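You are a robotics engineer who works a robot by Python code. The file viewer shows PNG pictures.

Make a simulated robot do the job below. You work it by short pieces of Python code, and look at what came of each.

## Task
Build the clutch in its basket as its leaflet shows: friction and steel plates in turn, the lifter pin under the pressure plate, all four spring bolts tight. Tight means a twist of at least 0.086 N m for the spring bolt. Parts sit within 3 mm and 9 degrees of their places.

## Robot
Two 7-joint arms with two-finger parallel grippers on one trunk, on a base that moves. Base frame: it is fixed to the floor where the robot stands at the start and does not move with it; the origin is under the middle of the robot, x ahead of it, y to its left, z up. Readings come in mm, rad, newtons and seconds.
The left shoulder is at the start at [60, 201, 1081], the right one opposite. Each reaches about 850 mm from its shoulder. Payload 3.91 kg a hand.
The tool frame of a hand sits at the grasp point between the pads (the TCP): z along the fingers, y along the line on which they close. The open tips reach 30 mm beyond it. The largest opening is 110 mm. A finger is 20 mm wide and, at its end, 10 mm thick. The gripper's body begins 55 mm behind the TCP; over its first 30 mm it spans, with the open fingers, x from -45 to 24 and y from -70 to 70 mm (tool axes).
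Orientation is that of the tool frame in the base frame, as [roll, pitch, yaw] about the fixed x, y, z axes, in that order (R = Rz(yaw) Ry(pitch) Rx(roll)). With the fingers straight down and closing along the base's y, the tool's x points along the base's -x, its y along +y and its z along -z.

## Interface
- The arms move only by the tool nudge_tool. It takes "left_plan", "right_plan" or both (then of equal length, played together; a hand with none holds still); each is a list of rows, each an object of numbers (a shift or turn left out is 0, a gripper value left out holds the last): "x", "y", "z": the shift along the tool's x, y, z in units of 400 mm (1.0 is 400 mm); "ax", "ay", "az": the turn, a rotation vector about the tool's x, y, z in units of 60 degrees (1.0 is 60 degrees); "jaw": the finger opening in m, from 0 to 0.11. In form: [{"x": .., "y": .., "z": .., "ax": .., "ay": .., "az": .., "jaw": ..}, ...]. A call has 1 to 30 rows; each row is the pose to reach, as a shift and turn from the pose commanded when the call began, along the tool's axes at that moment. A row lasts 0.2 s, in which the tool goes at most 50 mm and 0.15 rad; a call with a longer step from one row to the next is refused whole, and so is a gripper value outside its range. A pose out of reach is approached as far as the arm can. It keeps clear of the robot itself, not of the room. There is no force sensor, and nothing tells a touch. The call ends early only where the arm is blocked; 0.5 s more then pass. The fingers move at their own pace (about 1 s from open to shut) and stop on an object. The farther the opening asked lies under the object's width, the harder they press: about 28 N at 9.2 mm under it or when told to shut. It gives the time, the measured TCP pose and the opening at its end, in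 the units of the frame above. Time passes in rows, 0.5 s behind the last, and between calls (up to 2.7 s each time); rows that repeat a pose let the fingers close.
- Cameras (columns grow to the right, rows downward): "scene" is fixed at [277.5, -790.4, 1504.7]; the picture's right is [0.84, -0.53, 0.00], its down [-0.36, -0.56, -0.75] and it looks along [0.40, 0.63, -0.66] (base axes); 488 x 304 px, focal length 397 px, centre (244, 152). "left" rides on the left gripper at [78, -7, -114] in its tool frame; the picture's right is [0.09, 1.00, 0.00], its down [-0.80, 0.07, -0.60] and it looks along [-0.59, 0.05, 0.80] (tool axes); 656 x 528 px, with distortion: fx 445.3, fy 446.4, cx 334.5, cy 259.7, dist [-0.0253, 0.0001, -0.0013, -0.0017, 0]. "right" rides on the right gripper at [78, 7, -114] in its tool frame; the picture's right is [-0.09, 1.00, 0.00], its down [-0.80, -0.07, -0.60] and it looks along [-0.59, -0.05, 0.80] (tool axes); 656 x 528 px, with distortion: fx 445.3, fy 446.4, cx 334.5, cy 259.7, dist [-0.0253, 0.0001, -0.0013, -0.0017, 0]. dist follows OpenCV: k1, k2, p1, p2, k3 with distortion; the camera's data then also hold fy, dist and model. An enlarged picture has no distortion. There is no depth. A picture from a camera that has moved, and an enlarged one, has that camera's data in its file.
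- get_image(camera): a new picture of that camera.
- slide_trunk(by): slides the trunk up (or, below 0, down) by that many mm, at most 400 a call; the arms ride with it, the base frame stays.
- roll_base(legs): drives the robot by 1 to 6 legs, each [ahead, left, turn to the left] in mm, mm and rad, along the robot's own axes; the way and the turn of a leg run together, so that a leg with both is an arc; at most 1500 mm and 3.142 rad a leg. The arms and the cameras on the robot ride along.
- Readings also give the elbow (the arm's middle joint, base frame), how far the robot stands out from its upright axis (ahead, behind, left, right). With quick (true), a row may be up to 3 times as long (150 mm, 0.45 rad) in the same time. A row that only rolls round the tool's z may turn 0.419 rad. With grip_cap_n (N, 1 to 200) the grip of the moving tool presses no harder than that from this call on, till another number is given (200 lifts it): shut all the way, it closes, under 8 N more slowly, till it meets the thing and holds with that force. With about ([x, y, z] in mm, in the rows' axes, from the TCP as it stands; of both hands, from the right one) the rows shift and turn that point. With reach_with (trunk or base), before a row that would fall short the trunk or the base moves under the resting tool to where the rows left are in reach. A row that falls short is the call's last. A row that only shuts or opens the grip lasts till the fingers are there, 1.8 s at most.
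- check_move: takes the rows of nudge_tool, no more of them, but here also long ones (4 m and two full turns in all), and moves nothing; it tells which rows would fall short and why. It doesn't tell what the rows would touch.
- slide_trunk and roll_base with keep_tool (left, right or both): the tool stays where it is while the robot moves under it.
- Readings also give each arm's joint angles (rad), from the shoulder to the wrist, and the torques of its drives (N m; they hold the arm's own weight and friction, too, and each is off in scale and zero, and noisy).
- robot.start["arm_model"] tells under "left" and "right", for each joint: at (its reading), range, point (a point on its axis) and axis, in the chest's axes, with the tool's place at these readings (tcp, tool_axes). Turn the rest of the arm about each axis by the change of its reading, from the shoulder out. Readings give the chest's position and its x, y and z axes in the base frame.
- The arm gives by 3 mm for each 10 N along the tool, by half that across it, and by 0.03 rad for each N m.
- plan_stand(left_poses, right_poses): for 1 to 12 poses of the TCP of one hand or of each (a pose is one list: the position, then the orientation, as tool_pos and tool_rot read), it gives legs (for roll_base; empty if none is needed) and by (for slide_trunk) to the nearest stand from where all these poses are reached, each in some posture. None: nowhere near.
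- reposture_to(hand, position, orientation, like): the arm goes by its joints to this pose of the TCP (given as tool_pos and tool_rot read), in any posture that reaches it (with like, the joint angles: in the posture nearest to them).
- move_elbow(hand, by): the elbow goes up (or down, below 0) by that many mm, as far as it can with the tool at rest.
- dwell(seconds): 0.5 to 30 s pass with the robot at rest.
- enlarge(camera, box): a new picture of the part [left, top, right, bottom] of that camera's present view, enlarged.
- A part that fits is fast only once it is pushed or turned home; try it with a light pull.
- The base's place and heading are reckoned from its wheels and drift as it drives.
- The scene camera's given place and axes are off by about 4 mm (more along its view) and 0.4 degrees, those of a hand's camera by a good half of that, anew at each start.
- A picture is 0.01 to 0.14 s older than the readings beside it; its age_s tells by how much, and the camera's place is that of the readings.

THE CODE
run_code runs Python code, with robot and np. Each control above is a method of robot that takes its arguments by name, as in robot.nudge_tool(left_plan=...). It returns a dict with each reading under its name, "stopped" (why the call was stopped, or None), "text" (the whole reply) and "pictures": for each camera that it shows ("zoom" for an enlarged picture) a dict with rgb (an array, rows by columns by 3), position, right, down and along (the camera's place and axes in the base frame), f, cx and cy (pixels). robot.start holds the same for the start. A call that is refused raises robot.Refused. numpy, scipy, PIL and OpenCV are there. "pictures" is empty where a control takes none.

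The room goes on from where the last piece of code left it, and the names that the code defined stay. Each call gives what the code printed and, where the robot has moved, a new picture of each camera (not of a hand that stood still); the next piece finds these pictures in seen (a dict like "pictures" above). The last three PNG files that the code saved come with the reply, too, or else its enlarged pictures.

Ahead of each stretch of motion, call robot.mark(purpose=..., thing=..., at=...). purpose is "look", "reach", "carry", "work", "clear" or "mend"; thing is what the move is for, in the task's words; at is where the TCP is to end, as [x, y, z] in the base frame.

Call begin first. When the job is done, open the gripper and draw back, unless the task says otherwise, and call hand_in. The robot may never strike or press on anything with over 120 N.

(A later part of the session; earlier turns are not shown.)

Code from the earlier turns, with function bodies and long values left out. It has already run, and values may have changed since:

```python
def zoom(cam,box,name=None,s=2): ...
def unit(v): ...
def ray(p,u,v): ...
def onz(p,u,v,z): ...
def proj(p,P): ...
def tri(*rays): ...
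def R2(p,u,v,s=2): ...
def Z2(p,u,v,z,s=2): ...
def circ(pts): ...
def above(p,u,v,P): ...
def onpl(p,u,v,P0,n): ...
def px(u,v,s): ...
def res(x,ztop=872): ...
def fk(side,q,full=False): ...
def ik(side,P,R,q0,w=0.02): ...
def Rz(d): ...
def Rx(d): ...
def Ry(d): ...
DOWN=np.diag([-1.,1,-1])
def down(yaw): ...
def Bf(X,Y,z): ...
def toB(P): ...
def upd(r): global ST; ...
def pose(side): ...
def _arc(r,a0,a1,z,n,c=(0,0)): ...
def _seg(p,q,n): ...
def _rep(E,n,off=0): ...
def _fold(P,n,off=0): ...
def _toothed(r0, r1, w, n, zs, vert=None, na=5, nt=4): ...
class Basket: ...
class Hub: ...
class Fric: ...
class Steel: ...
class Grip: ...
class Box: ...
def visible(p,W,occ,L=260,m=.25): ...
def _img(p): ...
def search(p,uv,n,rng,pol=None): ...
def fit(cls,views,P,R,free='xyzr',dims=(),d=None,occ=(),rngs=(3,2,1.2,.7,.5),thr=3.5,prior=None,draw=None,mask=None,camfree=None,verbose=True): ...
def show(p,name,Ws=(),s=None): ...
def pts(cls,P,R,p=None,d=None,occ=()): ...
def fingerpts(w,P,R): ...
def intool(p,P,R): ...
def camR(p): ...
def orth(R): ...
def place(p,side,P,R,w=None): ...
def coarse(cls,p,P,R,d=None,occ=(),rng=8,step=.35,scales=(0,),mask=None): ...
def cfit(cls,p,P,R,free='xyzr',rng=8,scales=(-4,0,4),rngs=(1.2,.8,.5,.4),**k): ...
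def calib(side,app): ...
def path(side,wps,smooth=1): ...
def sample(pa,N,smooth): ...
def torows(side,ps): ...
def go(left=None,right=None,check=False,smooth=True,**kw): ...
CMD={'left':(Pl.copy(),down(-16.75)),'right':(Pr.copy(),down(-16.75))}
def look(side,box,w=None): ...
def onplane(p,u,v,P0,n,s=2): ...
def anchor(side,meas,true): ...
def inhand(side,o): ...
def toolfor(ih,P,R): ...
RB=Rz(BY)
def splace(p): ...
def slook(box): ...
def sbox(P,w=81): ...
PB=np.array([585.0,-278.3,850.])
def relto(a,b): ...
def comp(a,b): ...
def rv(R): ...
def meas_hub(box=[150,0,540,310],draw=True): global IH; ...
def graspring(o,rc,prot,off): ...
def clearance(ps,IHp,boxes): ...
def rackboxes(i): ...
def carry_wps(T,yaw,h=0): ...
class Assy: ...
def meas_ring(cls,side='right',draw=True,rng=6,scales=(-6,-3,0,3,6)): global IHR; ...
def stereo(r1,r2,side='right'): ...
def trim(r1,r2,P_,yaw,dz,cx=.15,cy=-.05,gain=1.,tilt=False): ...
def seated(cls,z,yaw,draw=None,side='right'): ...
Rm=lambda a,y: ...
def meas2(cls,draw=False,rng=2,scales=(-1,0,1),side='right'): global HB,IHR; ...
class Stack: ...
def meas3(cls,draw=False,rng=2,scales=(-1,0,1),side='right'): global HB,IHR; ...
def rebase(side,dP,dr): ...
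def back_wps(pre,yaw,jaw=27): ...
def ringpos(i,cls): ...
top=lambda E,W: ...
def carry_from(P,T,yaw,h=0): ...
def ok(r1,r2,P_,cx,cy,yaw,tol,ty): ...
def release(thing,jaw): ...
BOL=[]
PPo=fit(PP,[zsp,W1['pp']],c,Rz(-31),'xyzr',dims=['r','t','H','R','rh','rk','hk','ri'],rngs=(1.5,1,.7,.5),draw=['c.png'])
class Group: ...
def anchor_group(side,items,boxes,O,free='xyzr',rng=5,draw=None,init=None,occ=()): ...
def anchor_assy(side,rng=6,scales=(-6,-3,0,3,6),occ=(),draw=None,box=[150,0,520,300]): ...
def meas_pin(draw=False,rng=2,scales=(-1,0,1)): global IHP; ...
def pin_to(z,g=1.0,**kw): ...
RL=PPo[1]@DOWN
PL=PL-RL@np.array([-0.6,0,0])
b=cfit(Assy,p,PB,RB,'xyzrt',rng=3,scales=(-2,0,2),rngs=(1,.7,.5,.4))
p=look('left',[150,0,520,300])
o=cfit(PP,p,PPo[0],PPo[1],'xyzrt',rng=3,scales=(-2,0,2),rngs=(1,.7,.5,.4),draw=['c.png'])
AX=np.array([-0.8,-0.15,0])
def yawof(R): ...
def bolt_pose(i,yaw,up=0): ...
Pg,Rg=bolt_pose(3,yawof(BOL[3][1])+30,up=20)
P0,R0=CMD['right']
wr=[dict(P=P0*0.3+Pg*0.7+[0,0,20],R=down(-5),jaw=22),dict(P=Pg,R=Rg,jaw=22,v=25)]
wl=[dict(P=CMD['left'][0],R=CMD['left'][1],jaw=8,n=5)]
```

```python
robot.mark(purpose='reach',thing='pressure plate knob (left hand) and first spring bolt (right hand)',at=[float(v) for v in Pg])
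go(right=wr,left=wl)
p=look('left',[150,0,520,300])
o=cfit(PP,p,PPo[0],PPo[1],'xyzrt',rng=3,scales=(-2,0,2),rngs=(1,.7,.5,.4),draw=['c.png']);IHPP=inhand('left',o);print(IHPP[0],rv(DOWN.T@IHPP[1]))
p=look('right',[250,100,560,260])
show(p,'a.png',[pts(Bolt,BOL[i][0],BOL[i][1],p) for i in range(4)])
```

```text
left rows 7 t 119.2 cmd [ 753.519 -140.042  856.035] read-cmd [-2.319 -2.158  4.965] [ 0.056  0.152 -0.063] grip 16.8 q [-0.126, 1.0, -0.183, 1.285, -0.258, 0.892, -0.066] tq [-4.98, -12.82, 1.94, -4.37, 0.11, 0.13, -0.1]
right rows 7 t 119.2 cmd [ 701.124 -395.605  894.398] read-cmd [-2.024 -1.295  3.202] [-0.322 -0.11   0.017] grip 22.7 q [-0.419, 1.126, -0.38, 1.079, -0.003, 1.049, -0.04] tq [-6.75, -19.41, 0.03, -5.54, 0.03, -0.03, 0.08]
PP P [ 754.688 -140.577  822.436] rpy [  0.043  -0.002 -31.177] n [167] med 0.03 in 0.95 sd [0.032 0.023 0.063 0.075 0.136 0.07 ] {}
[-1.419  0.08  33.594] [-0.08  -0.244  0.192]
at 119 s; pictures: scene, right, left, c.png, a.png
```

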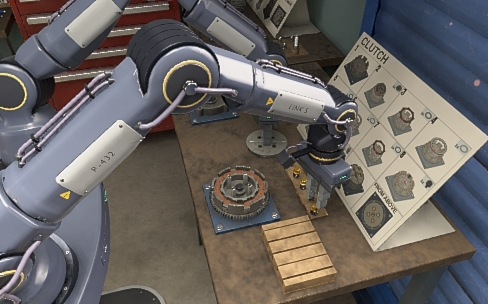

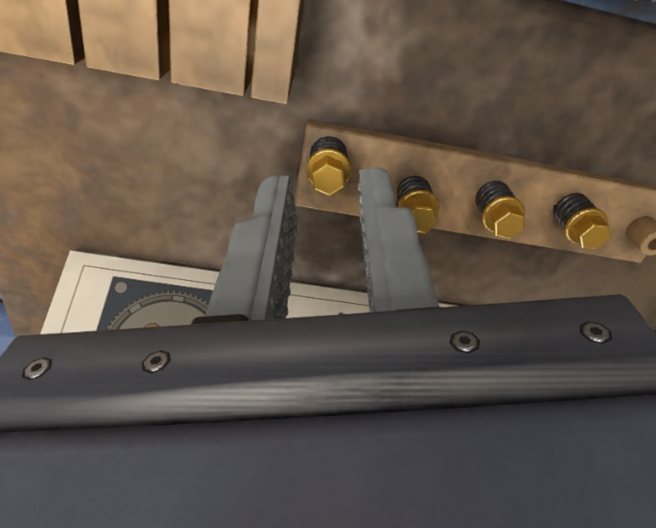

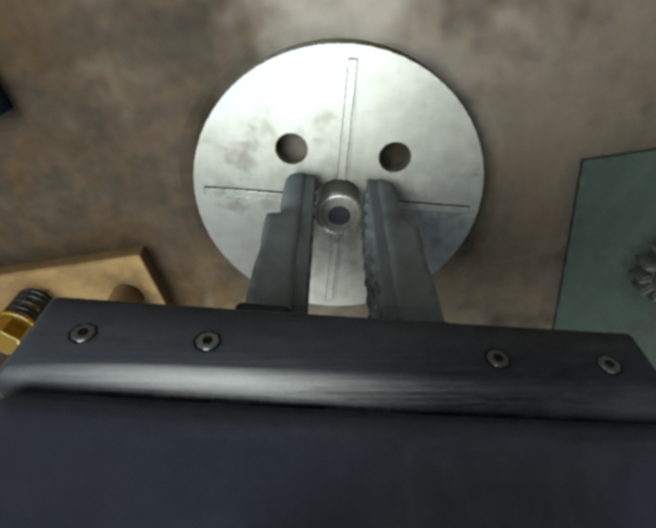

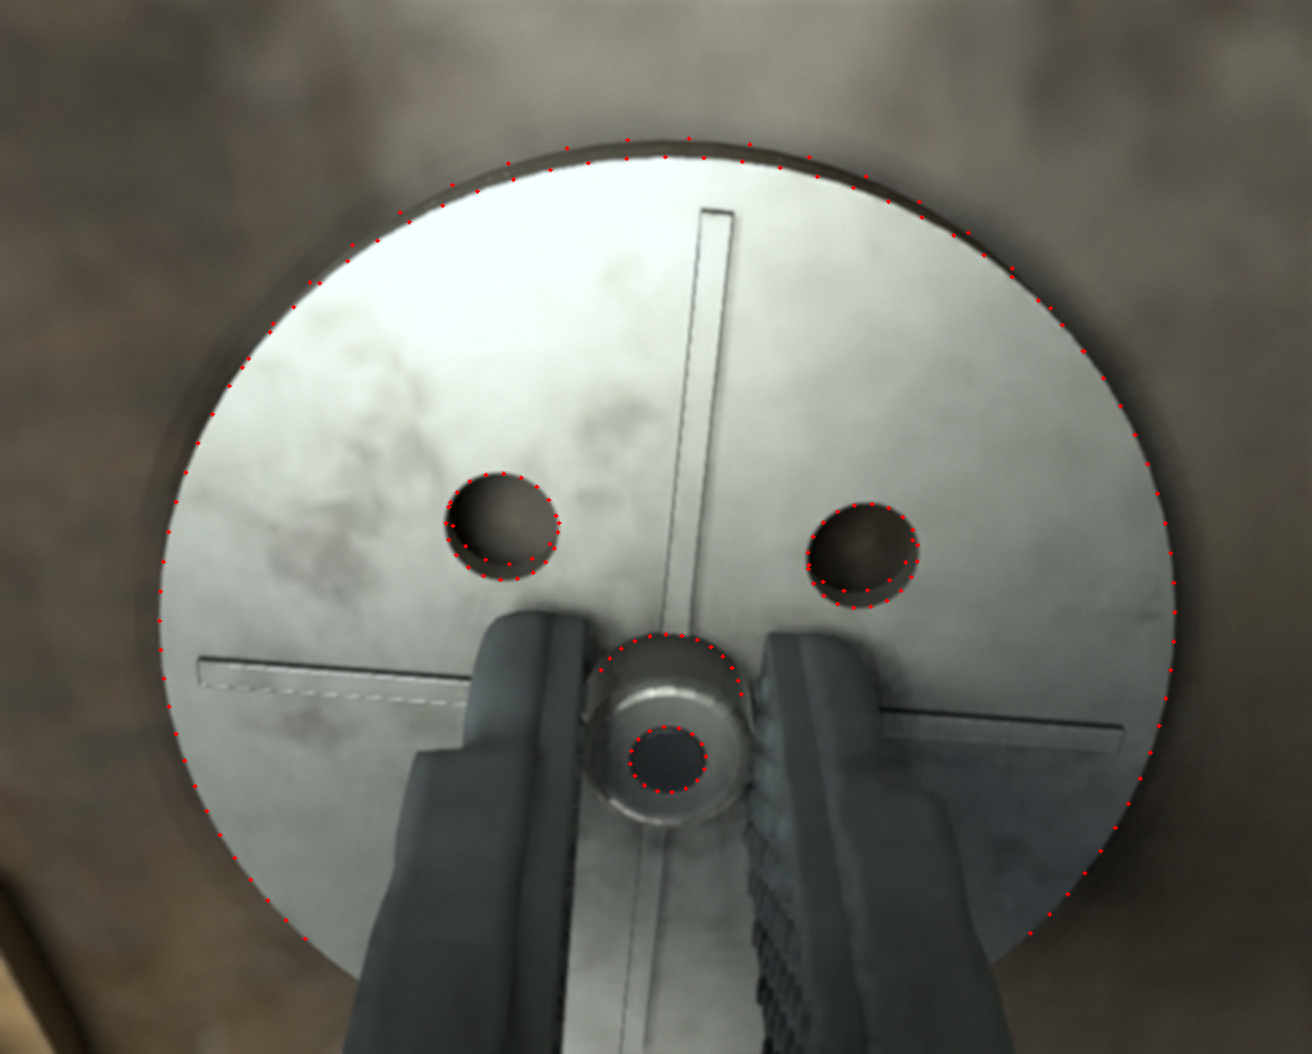

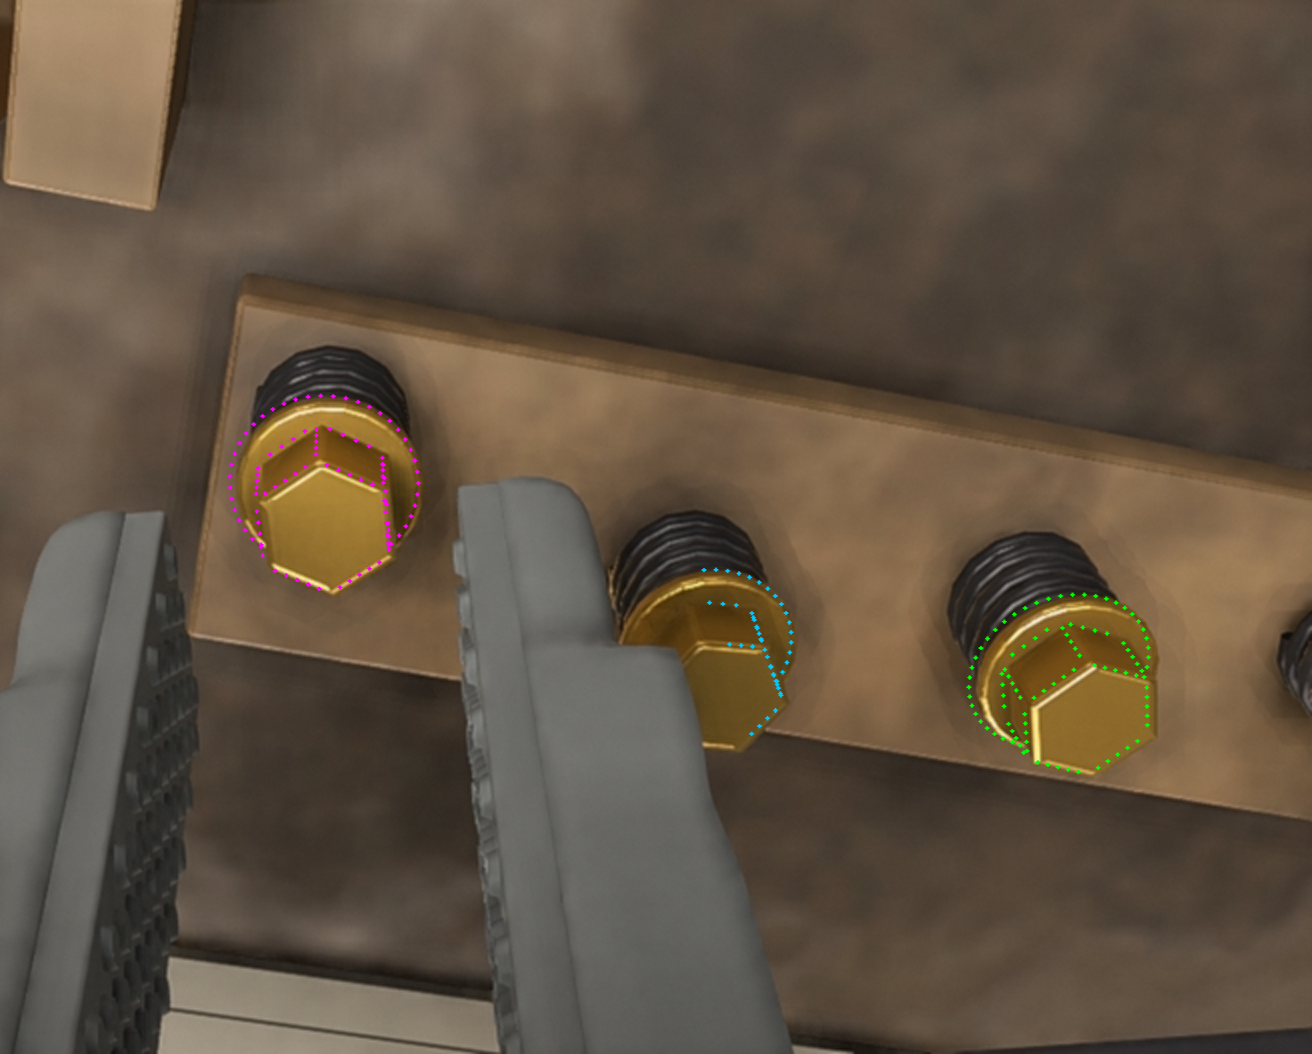

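```python
anchor('left',o,PPo)
bit=[(Bolt,BOL[i][0],BOL[i][1]) for i in range(4)]
vs=anchor_group('right',bit,[[280,120,460,260],[450,150,630,290]],BOL[3][0],free='xyzr',rng=3,draw=['a.png','b.png'])
p=look('right',[280,120,380,210])
ob=fit(Bolt,[p],BOL[3][0],BOL[3][1],'xyr',rngs=(.8,.5,.4,.3),draw=['c.png'])
print(ob[0]-BOL[3][0],inhand('right',ob)[0])
```

```text
anchor left [-0.615 -0.258  0.294] [-0.036  0.024  0.009]
Group P [ 701.866 -395.203  849.728] rpy [ 0.     0.    -0.063] n [134, 178] med 0.09 in 0.88 sd [0.054 0.03  0.079 0.024] {}
anchor right [ 0.056 -0.565 -0.629] [0.    0.    0.063]
Bolt P [ 701.971 -395.699  849.098] rpy [  0.      0.    -31.195] n [89] med 0.06 in 0.93 sd [0.041 0.034 0.752] {}
[0.049 0.069 0.   ] [-0.784  0.483 44.671]
at 119 s; pictures: a.png, b.png, c.png
```

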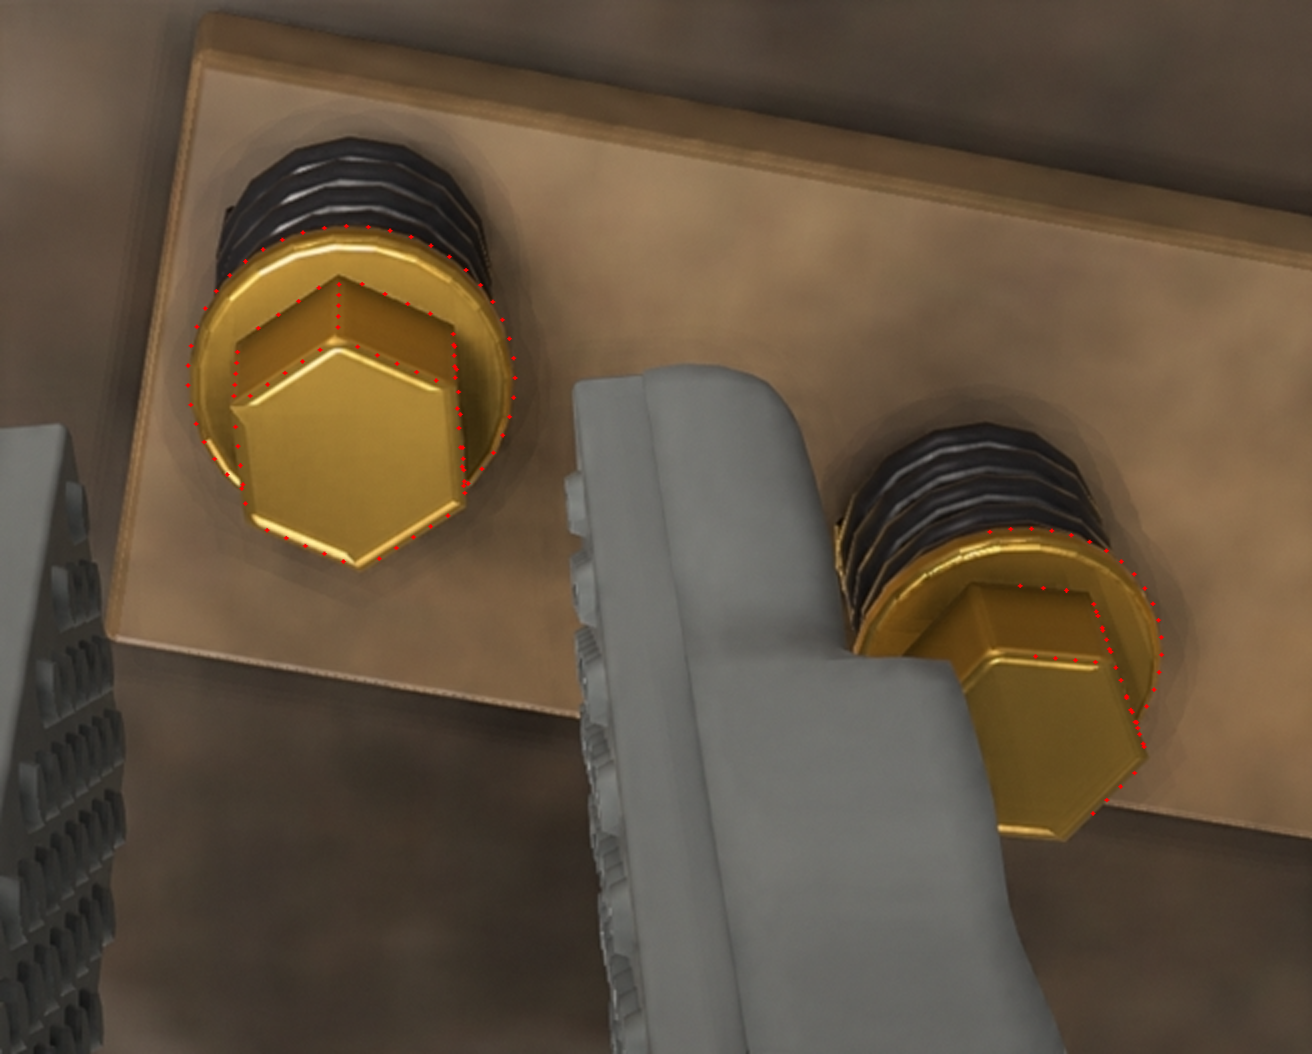

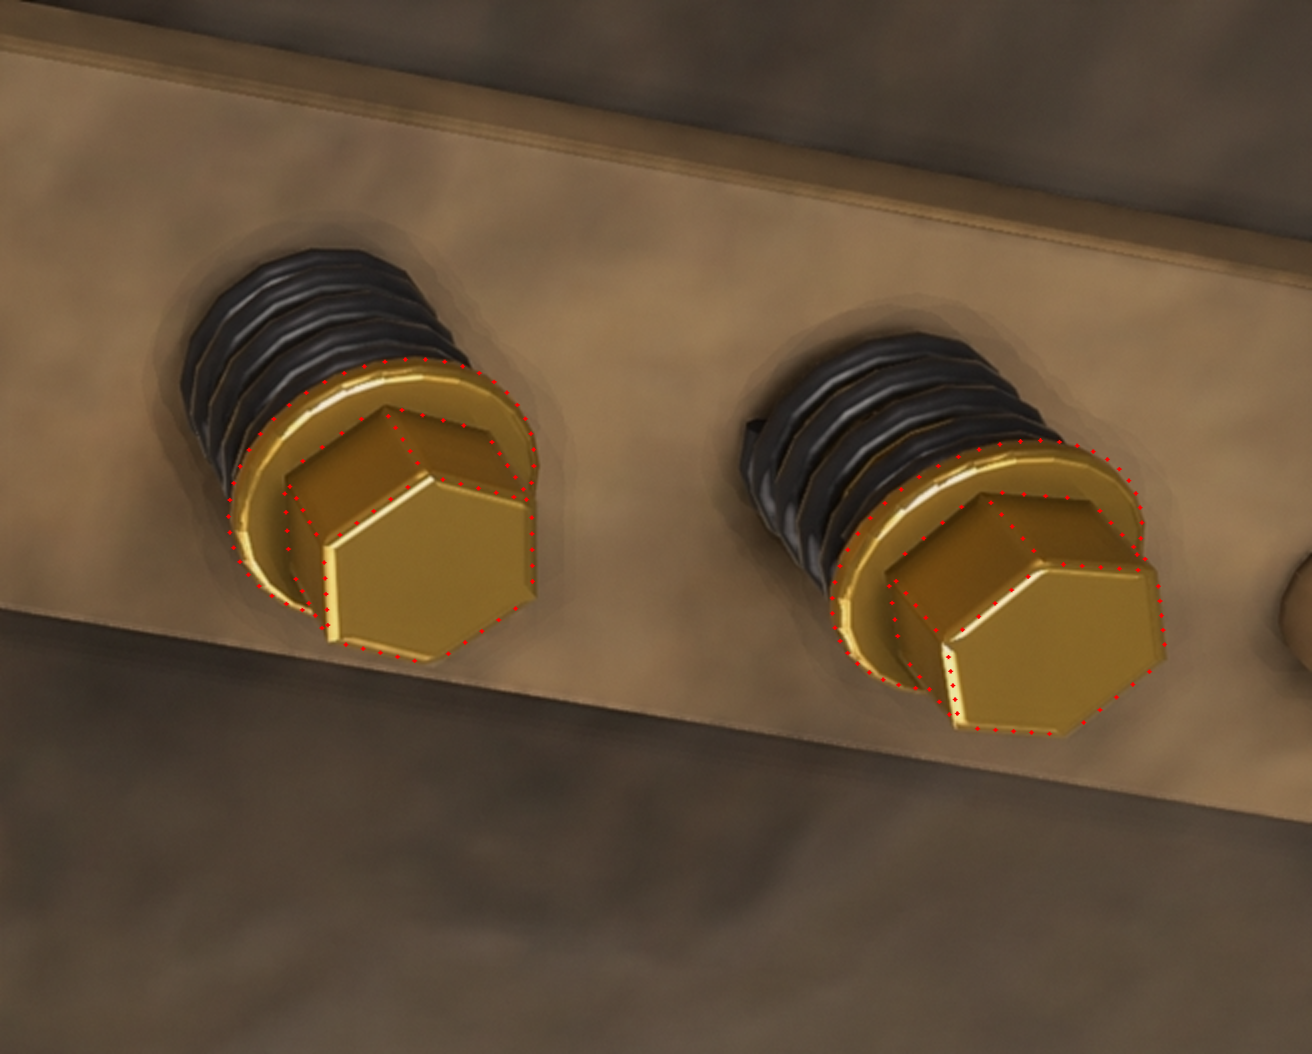

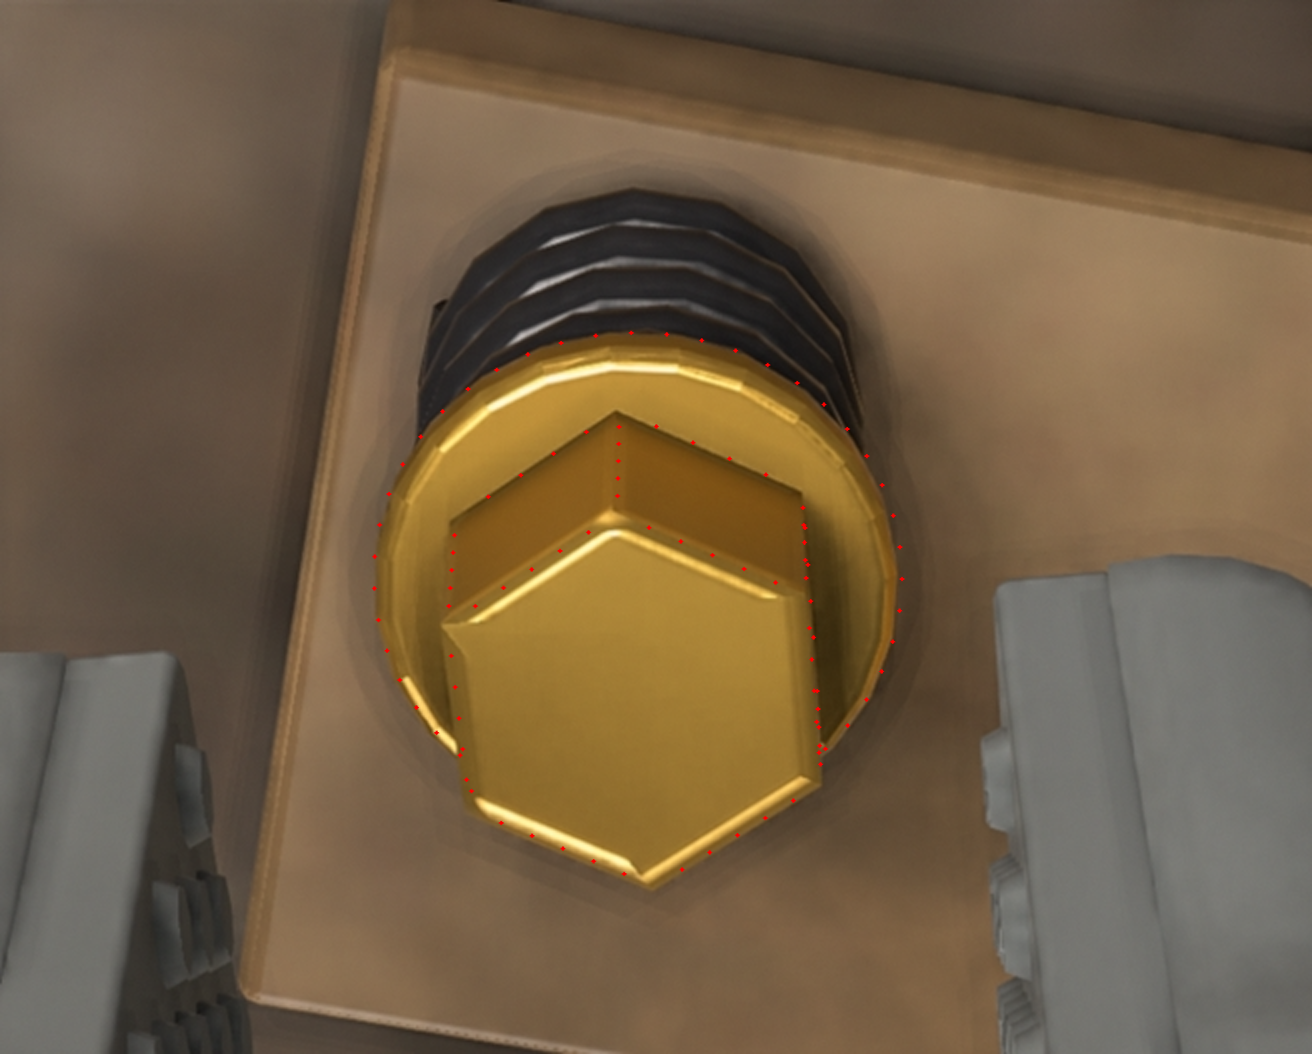

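```python
Pg,Rg=bolt_pose(3,-1.05,up=0.4)
robot.mark(purpose='reach',thing='first spring bolt',at=[float(v) for v in Pg])
go(right=[dict(P=Pg,R=Rg,jaw=18,n=3)])
vs=anchor_group('right',bit,[[280,130,460,290],[450,170,650,320]],BOL[3][0],free='xyzr',rng=3,draw=['a.png','b.png'])
p=look('right',[280,150,380,240])
ob=fit(Bolt,[p],BOL[3][0],BOL[3][1],'xyr',rngs=(.8,.5,.4,.3),draw=['c.png'])
print(ob[0]-BOL[3][0],inhand('right',ob)[0])
```

```text
right rows 4 t 120.6 cmd [ 701.125 -395.603  874.798] read-cmd [-2.925 -1.197  4.302] [ 0.203 -0.119 -0.416] grip 17.7 q [-0.403, 1.154, -0.374, 1.084, 0.003, 1.011, -0.037] tq [-6.94, -18.59, 0.18, -5.98, 0.06, 0.05, 0.08]
Group P [ 702.196 -395.209  848.125] rpy [0.    0.    0.416] n [148, 173] med 0.11 in 0.89 sd [0.066 0.031 0.096 0.027] {}
anchor right [-0.277 -0.55   0.974] [ 0.     0.    -0.416]
Bolt P [ 701.894 -395.713  849.098] rpy [  0.     0.   -30.81] n [80] med 0.09 in 1.00 sd [0.053 0.042 0.835] {}
[-0.028  0.054  0.   ] [-1.034  0.467 26.674]
at 121 s; pictures: scene, right, a.png, b.png, c.png
```

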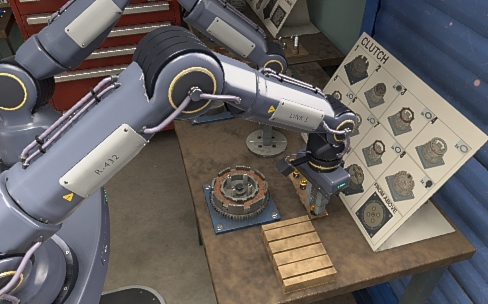

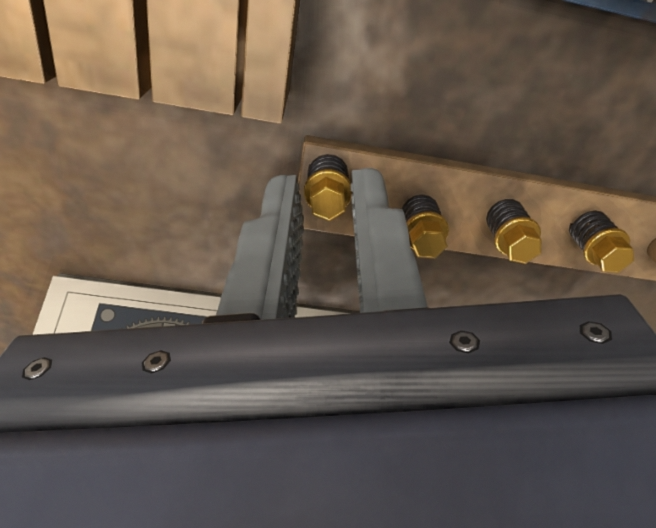

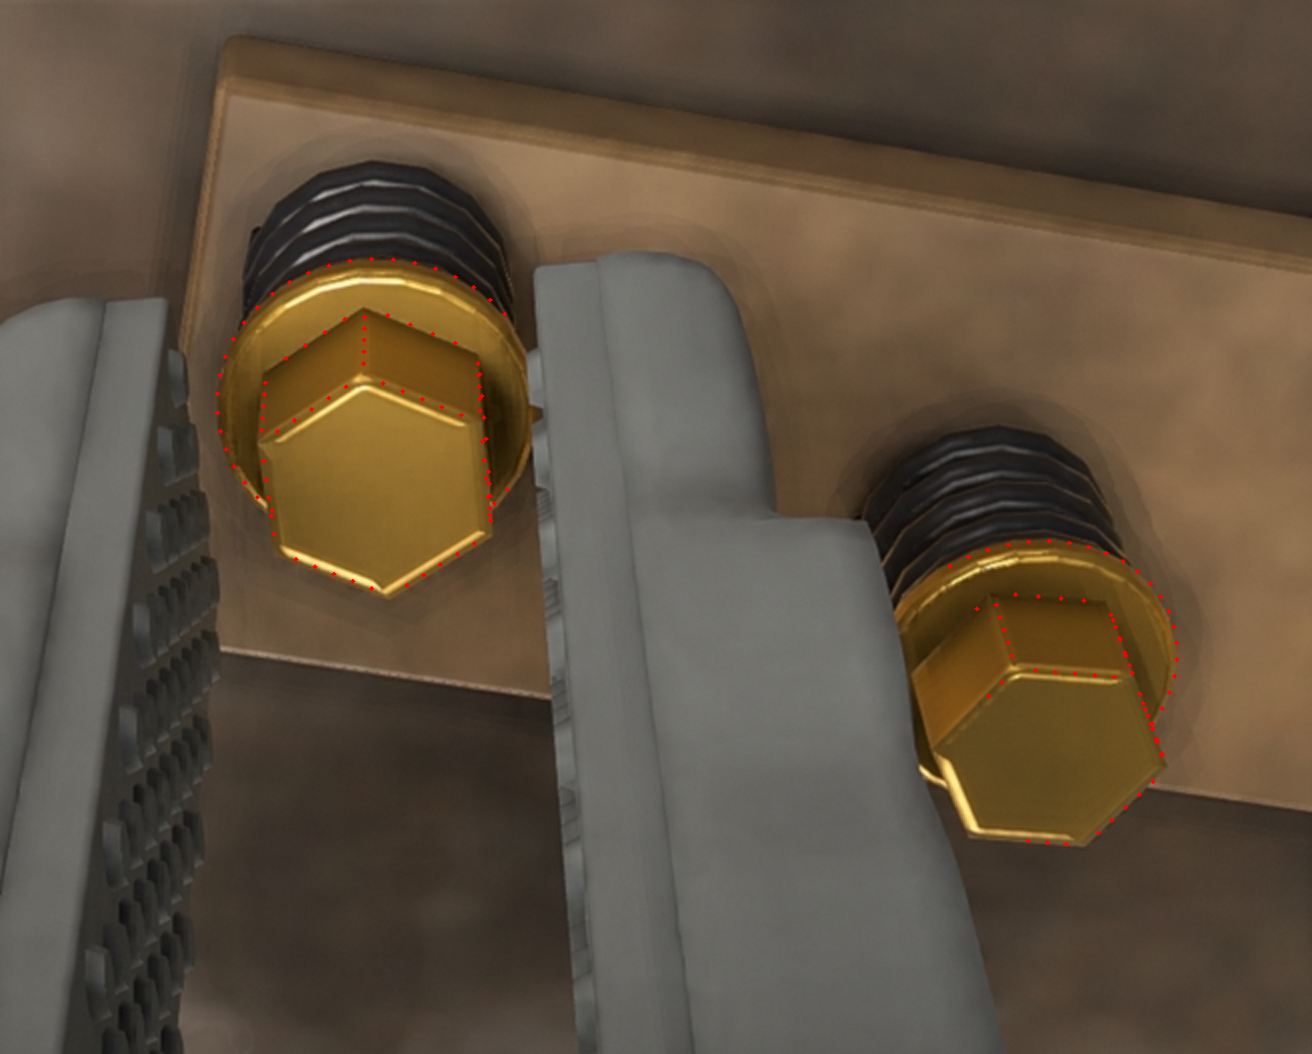

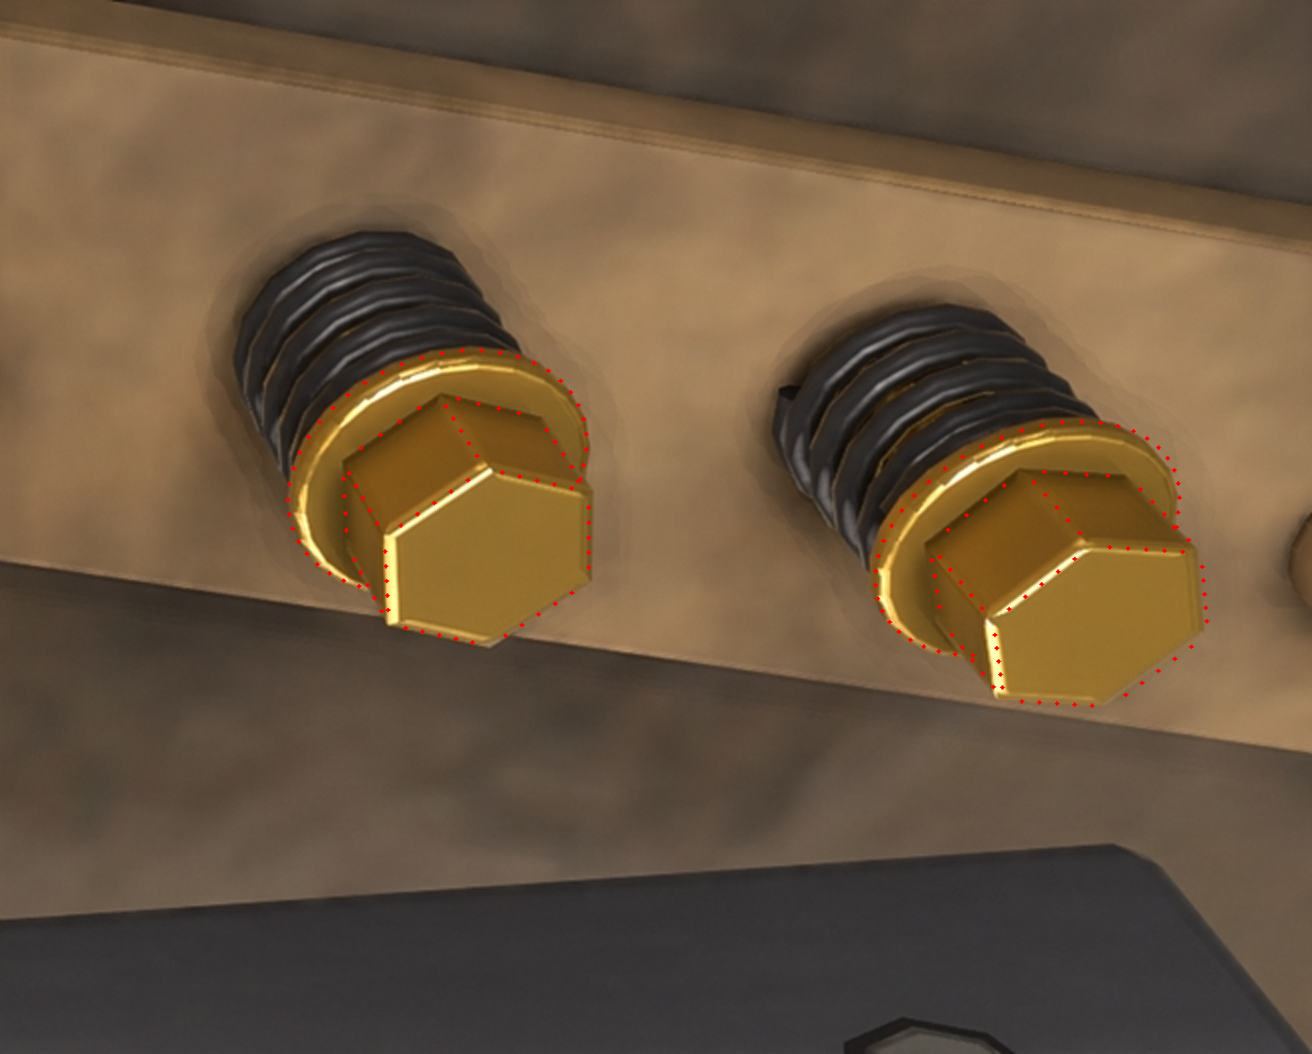

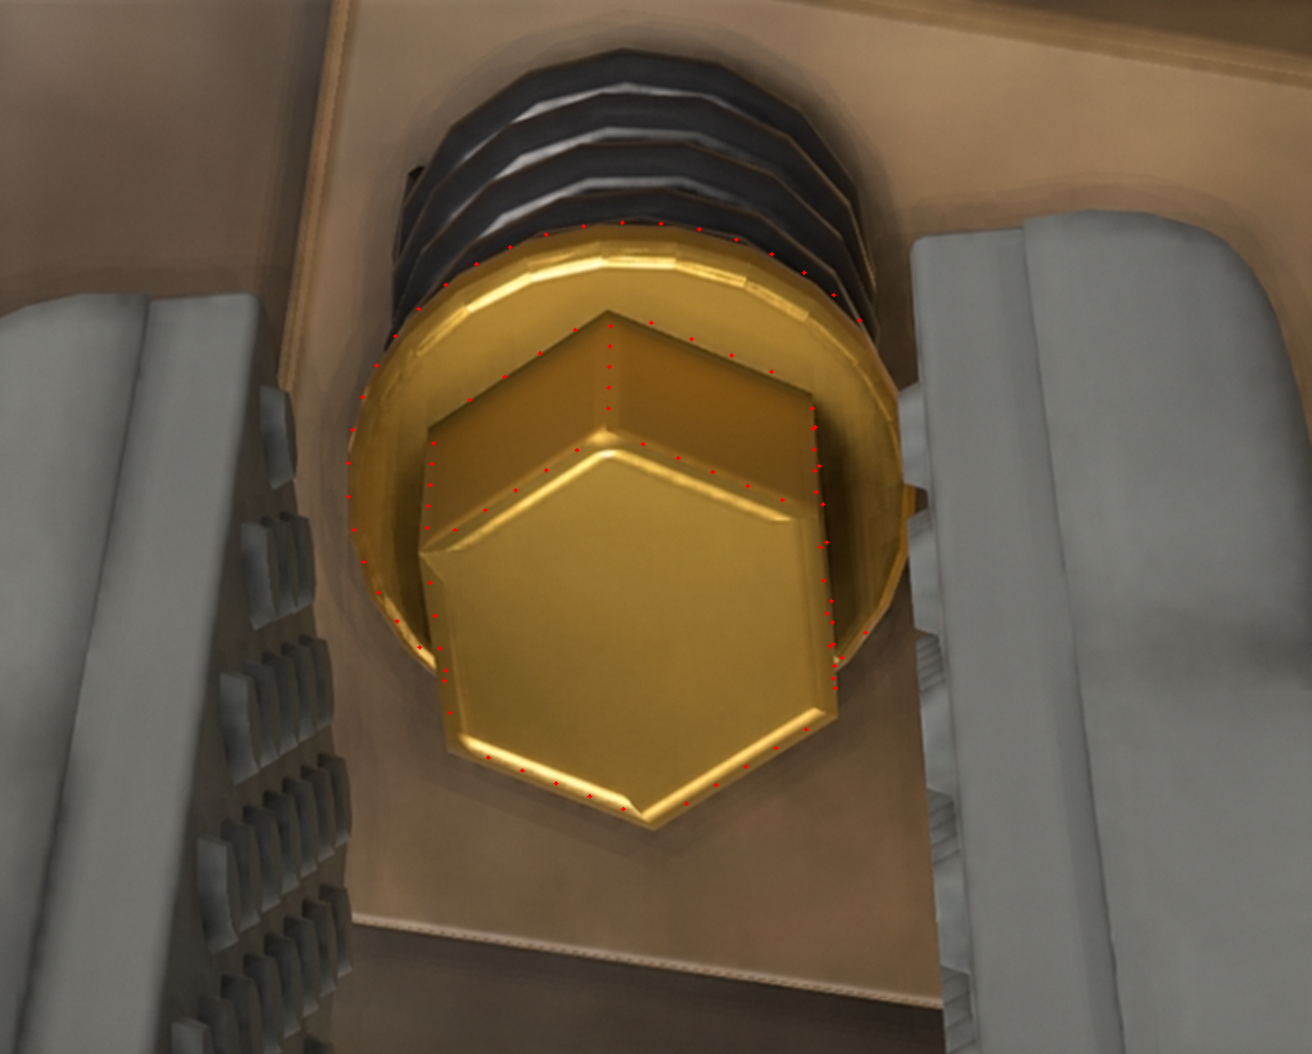

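```python
P0,R0=CMD['right']
P1=P0+R0@np.array([-0.15,0.45,0.7])
go(right=[dict(P=P1,R=R0,jaw=4,n=4)])
def meas_bolt_ih(guess,draw='c.png',free='xyr',side='right'):
    p=look(side,[280,150,380,240])
    o=comp(CMD[side],guess)
    o=fit(Bolt,[p],o[0],o[1],free,rngs=(1.,.8,.5,.4,.3),draw=[draw]);ih=inhand(side,o)
    print('bolt in hand',ih[0],rv(DOWN.T@ih[1]));return ih
IHB=meas_bolt_ih((np.array([-0.8,0,25.6]),DOWN.T@Rz(-30)),free='xyzr')
IHB=meas_bolt_ih((np.array([-0.8,0,25.6]),DOWN.T@Rz(-30)),free='xyr')
p=slook(sbox(BOL[3][0]-[0,0,5],w=60));show(p,'b.png',[pts(Bolt,*comp(CMD['right'],IHB),p)])
```

```text
right rows 5 t 122.2 cmd [ 701.01  -395.707  875.072] read-cmd [-3.31  -1.093  4.228] [-0.104 -0.513  0.114] grip 10.8 q [-0.408, 1.148, -0.377, 1.094, 0.0, 0.998, -0.033] tq [-6.61, -19.16, 0.19, -5.69, 0.05, 0.02, 0.03]
Bolt P [ 702.931 -395.85   846.616] rpy [  0.      0.    -30.669] n [31] med 0.02 in 1.00 sd [0.338 0.105 0.655 1.727] {}
bolt in hand [-1.925 -0.094 28.456] [ -0.      0.    -29.203]
Bolt P [ 701.526 -395.63   849.472] rpy [  0.      0.    -25.609] n [29] med 0.05 in 0.94 sd [0.056 0.118 2.188] {}
bolt in hand [-0.515  0.091 25.6  ] [ -0.      0.    -24.143]
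at 122 s; pictures: scene, right, c.png, b.png
```

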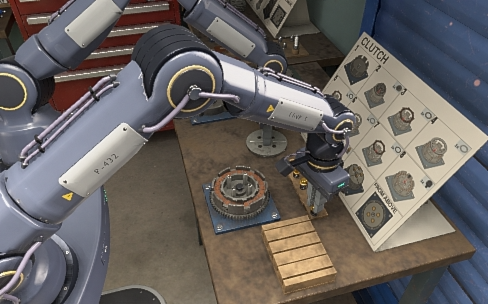

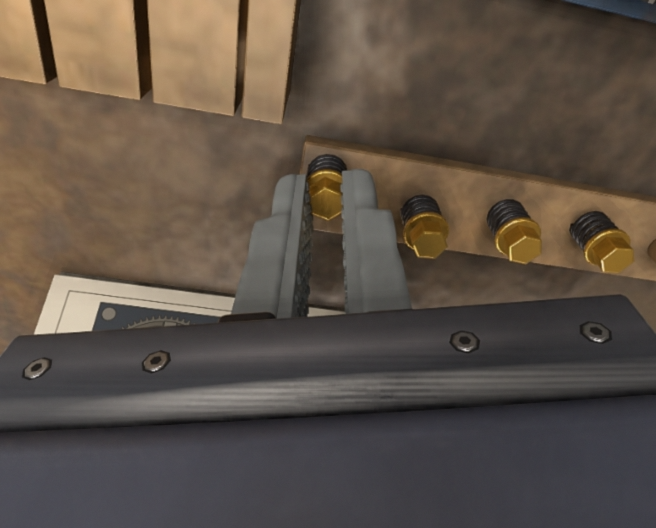

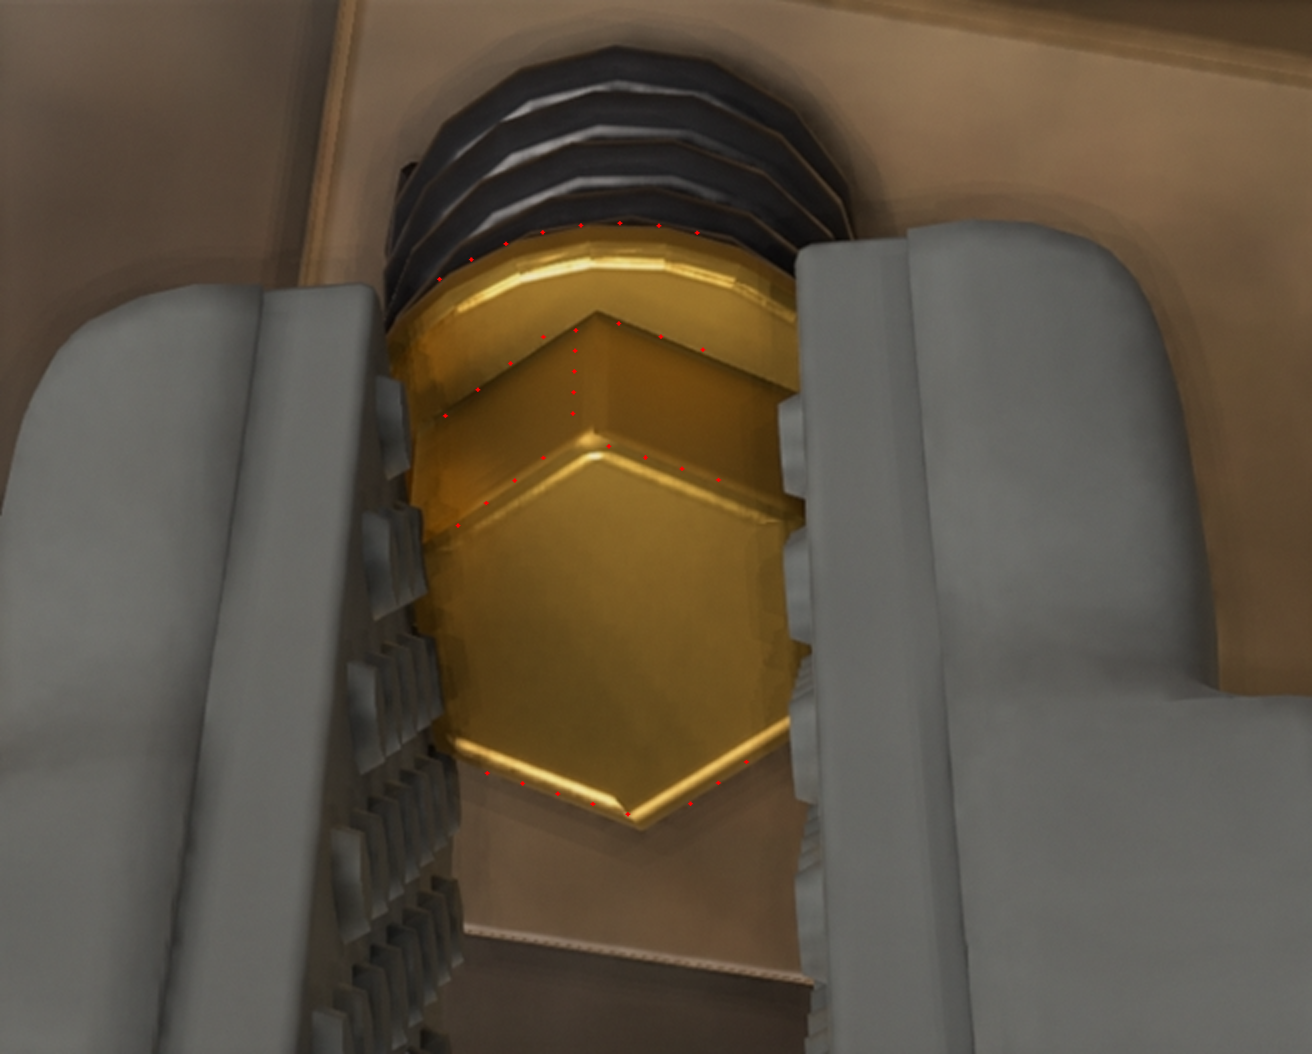

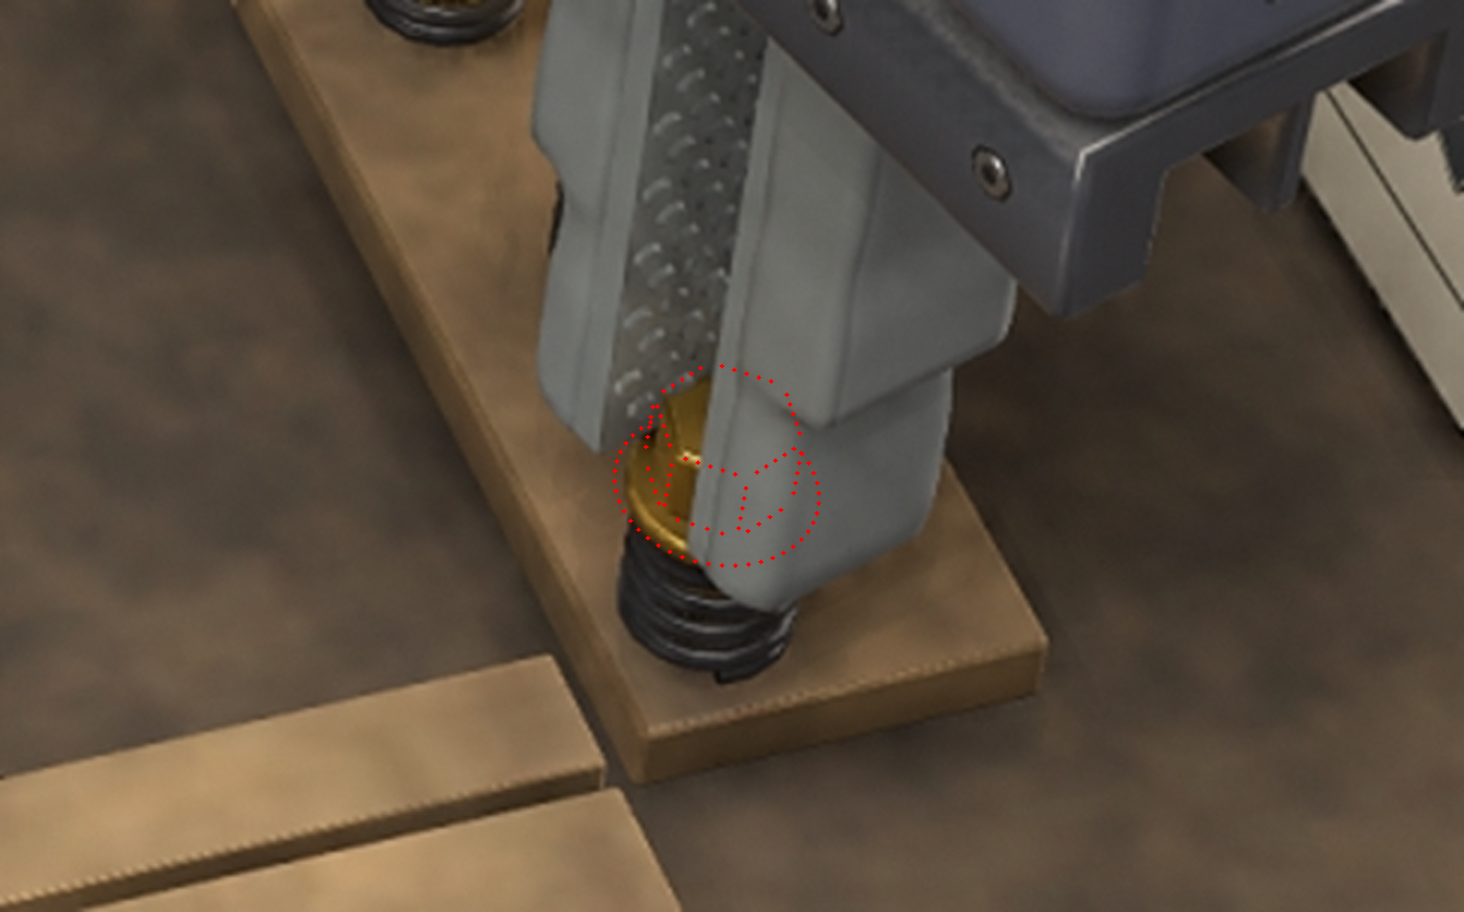

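```python
IHB=meas_bolt_ih((np.array([-0.8,0,26.0]),DOWN.T@Rz(-30)),free='xy',draw=None)
HC=PB+RB@np.array([Assy.d['hx'],Assy.d['hy'],0]); HR=RB@Rz(Assy.d['hr'])
Pt,Rt=toolfor(IHPP,HC+[0,0,37.4+8.6+10],HR)
P0,R0=CMD['left']
wl=[dict(P=P0+[0,0,25],R=R0,v=14),dict(P=P0+[-5,-3,75],R=R0,v=28),dict(P=(P0+Pt)/2*[1,1,0]+[0,0,Pt[2]+14],R=down(-23),v=36),dict(P=Pt,R=Rt,v=30)]
P1,R1=CMD['right']
WAITR=Bf(725,-305,965)
wr=[dict(P=P1+[0,0,30],R=R1,v=16),dict(P=P1+[-3,-3,65],R=R1,v=35),dict(P=WAITR,R=down(-10))]
print(Pt,WAITR)
go(left=wl,right=wr,check=True)
```

```text
Bolt P [ 701.779 -395.694  849.072] rpy [  0.      0.    -31.466] n [30] med 0.02 in 0.81 sd [0.043 0.091] {}
bolt in hand [-0.769  0.032 26.   ] [ -0.   0. -30.]
[ 583.374 -278.153  939.6  ] [ 606.602 -500.684  965.   ]
12 every row is in reach
at 122 s; pictures: scene, 314_zoom.png
```

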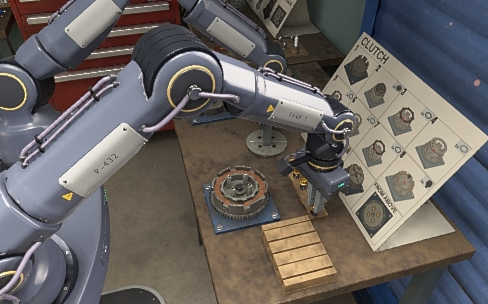

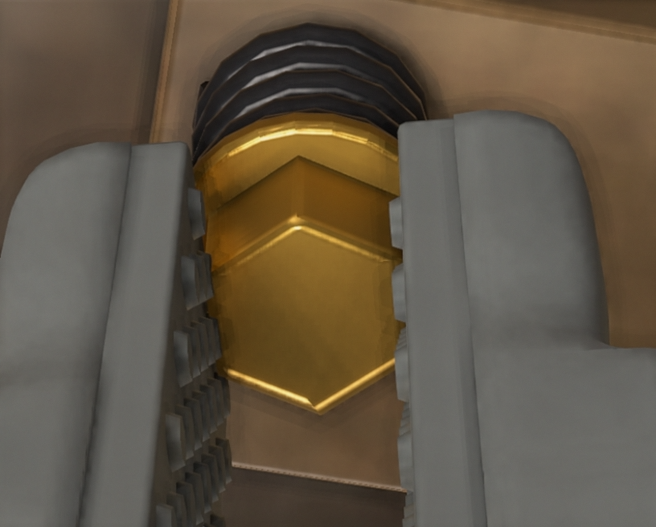

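```python
robot.mark(purpose='carry',thing='pressure plate',at=[float(v) for v in Pt])
go(left=wl,right=wr)
p=look('left',[150,0,520,300])
o=comp(CMD['left'],IHPP)
o=cfit(PP,p,o[0],o[1],'xyzrt',rng=2,scales=(-1,0,1),rngs=(1,.7,.5,.4),draw=['c.png']);IHPP=inhand('left',o);print(IHPP[0],rv(DOWN.T@IHPP[1]))
p=look('left',[100,0,570,380]);show(p,'a.png',[pts(Assy,PB,RB,p,occ=[(PP,PP.d,o[0],o[1])])])
p=slook(sbox(PB+[0,0,35],w=81));show(p,'b.png',[pts(PP,o[0],o[1],p),pts(Assy,PB,RB,p,occ=[(PP,PP.d,o[0],o[1])])])
```

```text
left rows 12 t 125.8 cmd [ 583.374 -278.153  939.6  ] read-cmd [-0.474 -2.247  4.2  ] [ 0.188 -0.01   0.144] grip 16.8 q [-0.635, 0.824, -0.223, 1.613, -0.192, 0.89, 0.611] tq [-3.78, -10.68, 1.42, -4.8, 0.0, 0.1, -0.07]
right rows 12 t 125.8 cmd [ 606.602 -500.684  965.   ] read-cmd [-3.102 -0.716  5.7  ] [-0.176 -0.144  0.168] grip 10.8 q [-0.375, 0.757, -0.489, 1.431, -0.028, 1.012, -0.099] tq [-5.03, -14.06, 0.66, -5.93, 0.14, 0.1, 0.04]
PP P [ 584.679 -278.406  905.916] rpy [ -0.002  -0.028 -16.072] n [169] med 0.04 in 0.91 sd [0.029 0.024 0.066 0.077 0.132 0.081] {}
[-1.467  0.077 33.678] [-0.082 -0.272  0.265]
at 126 s; pictures: scene, right, left, c.png, a.png, b.png
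```

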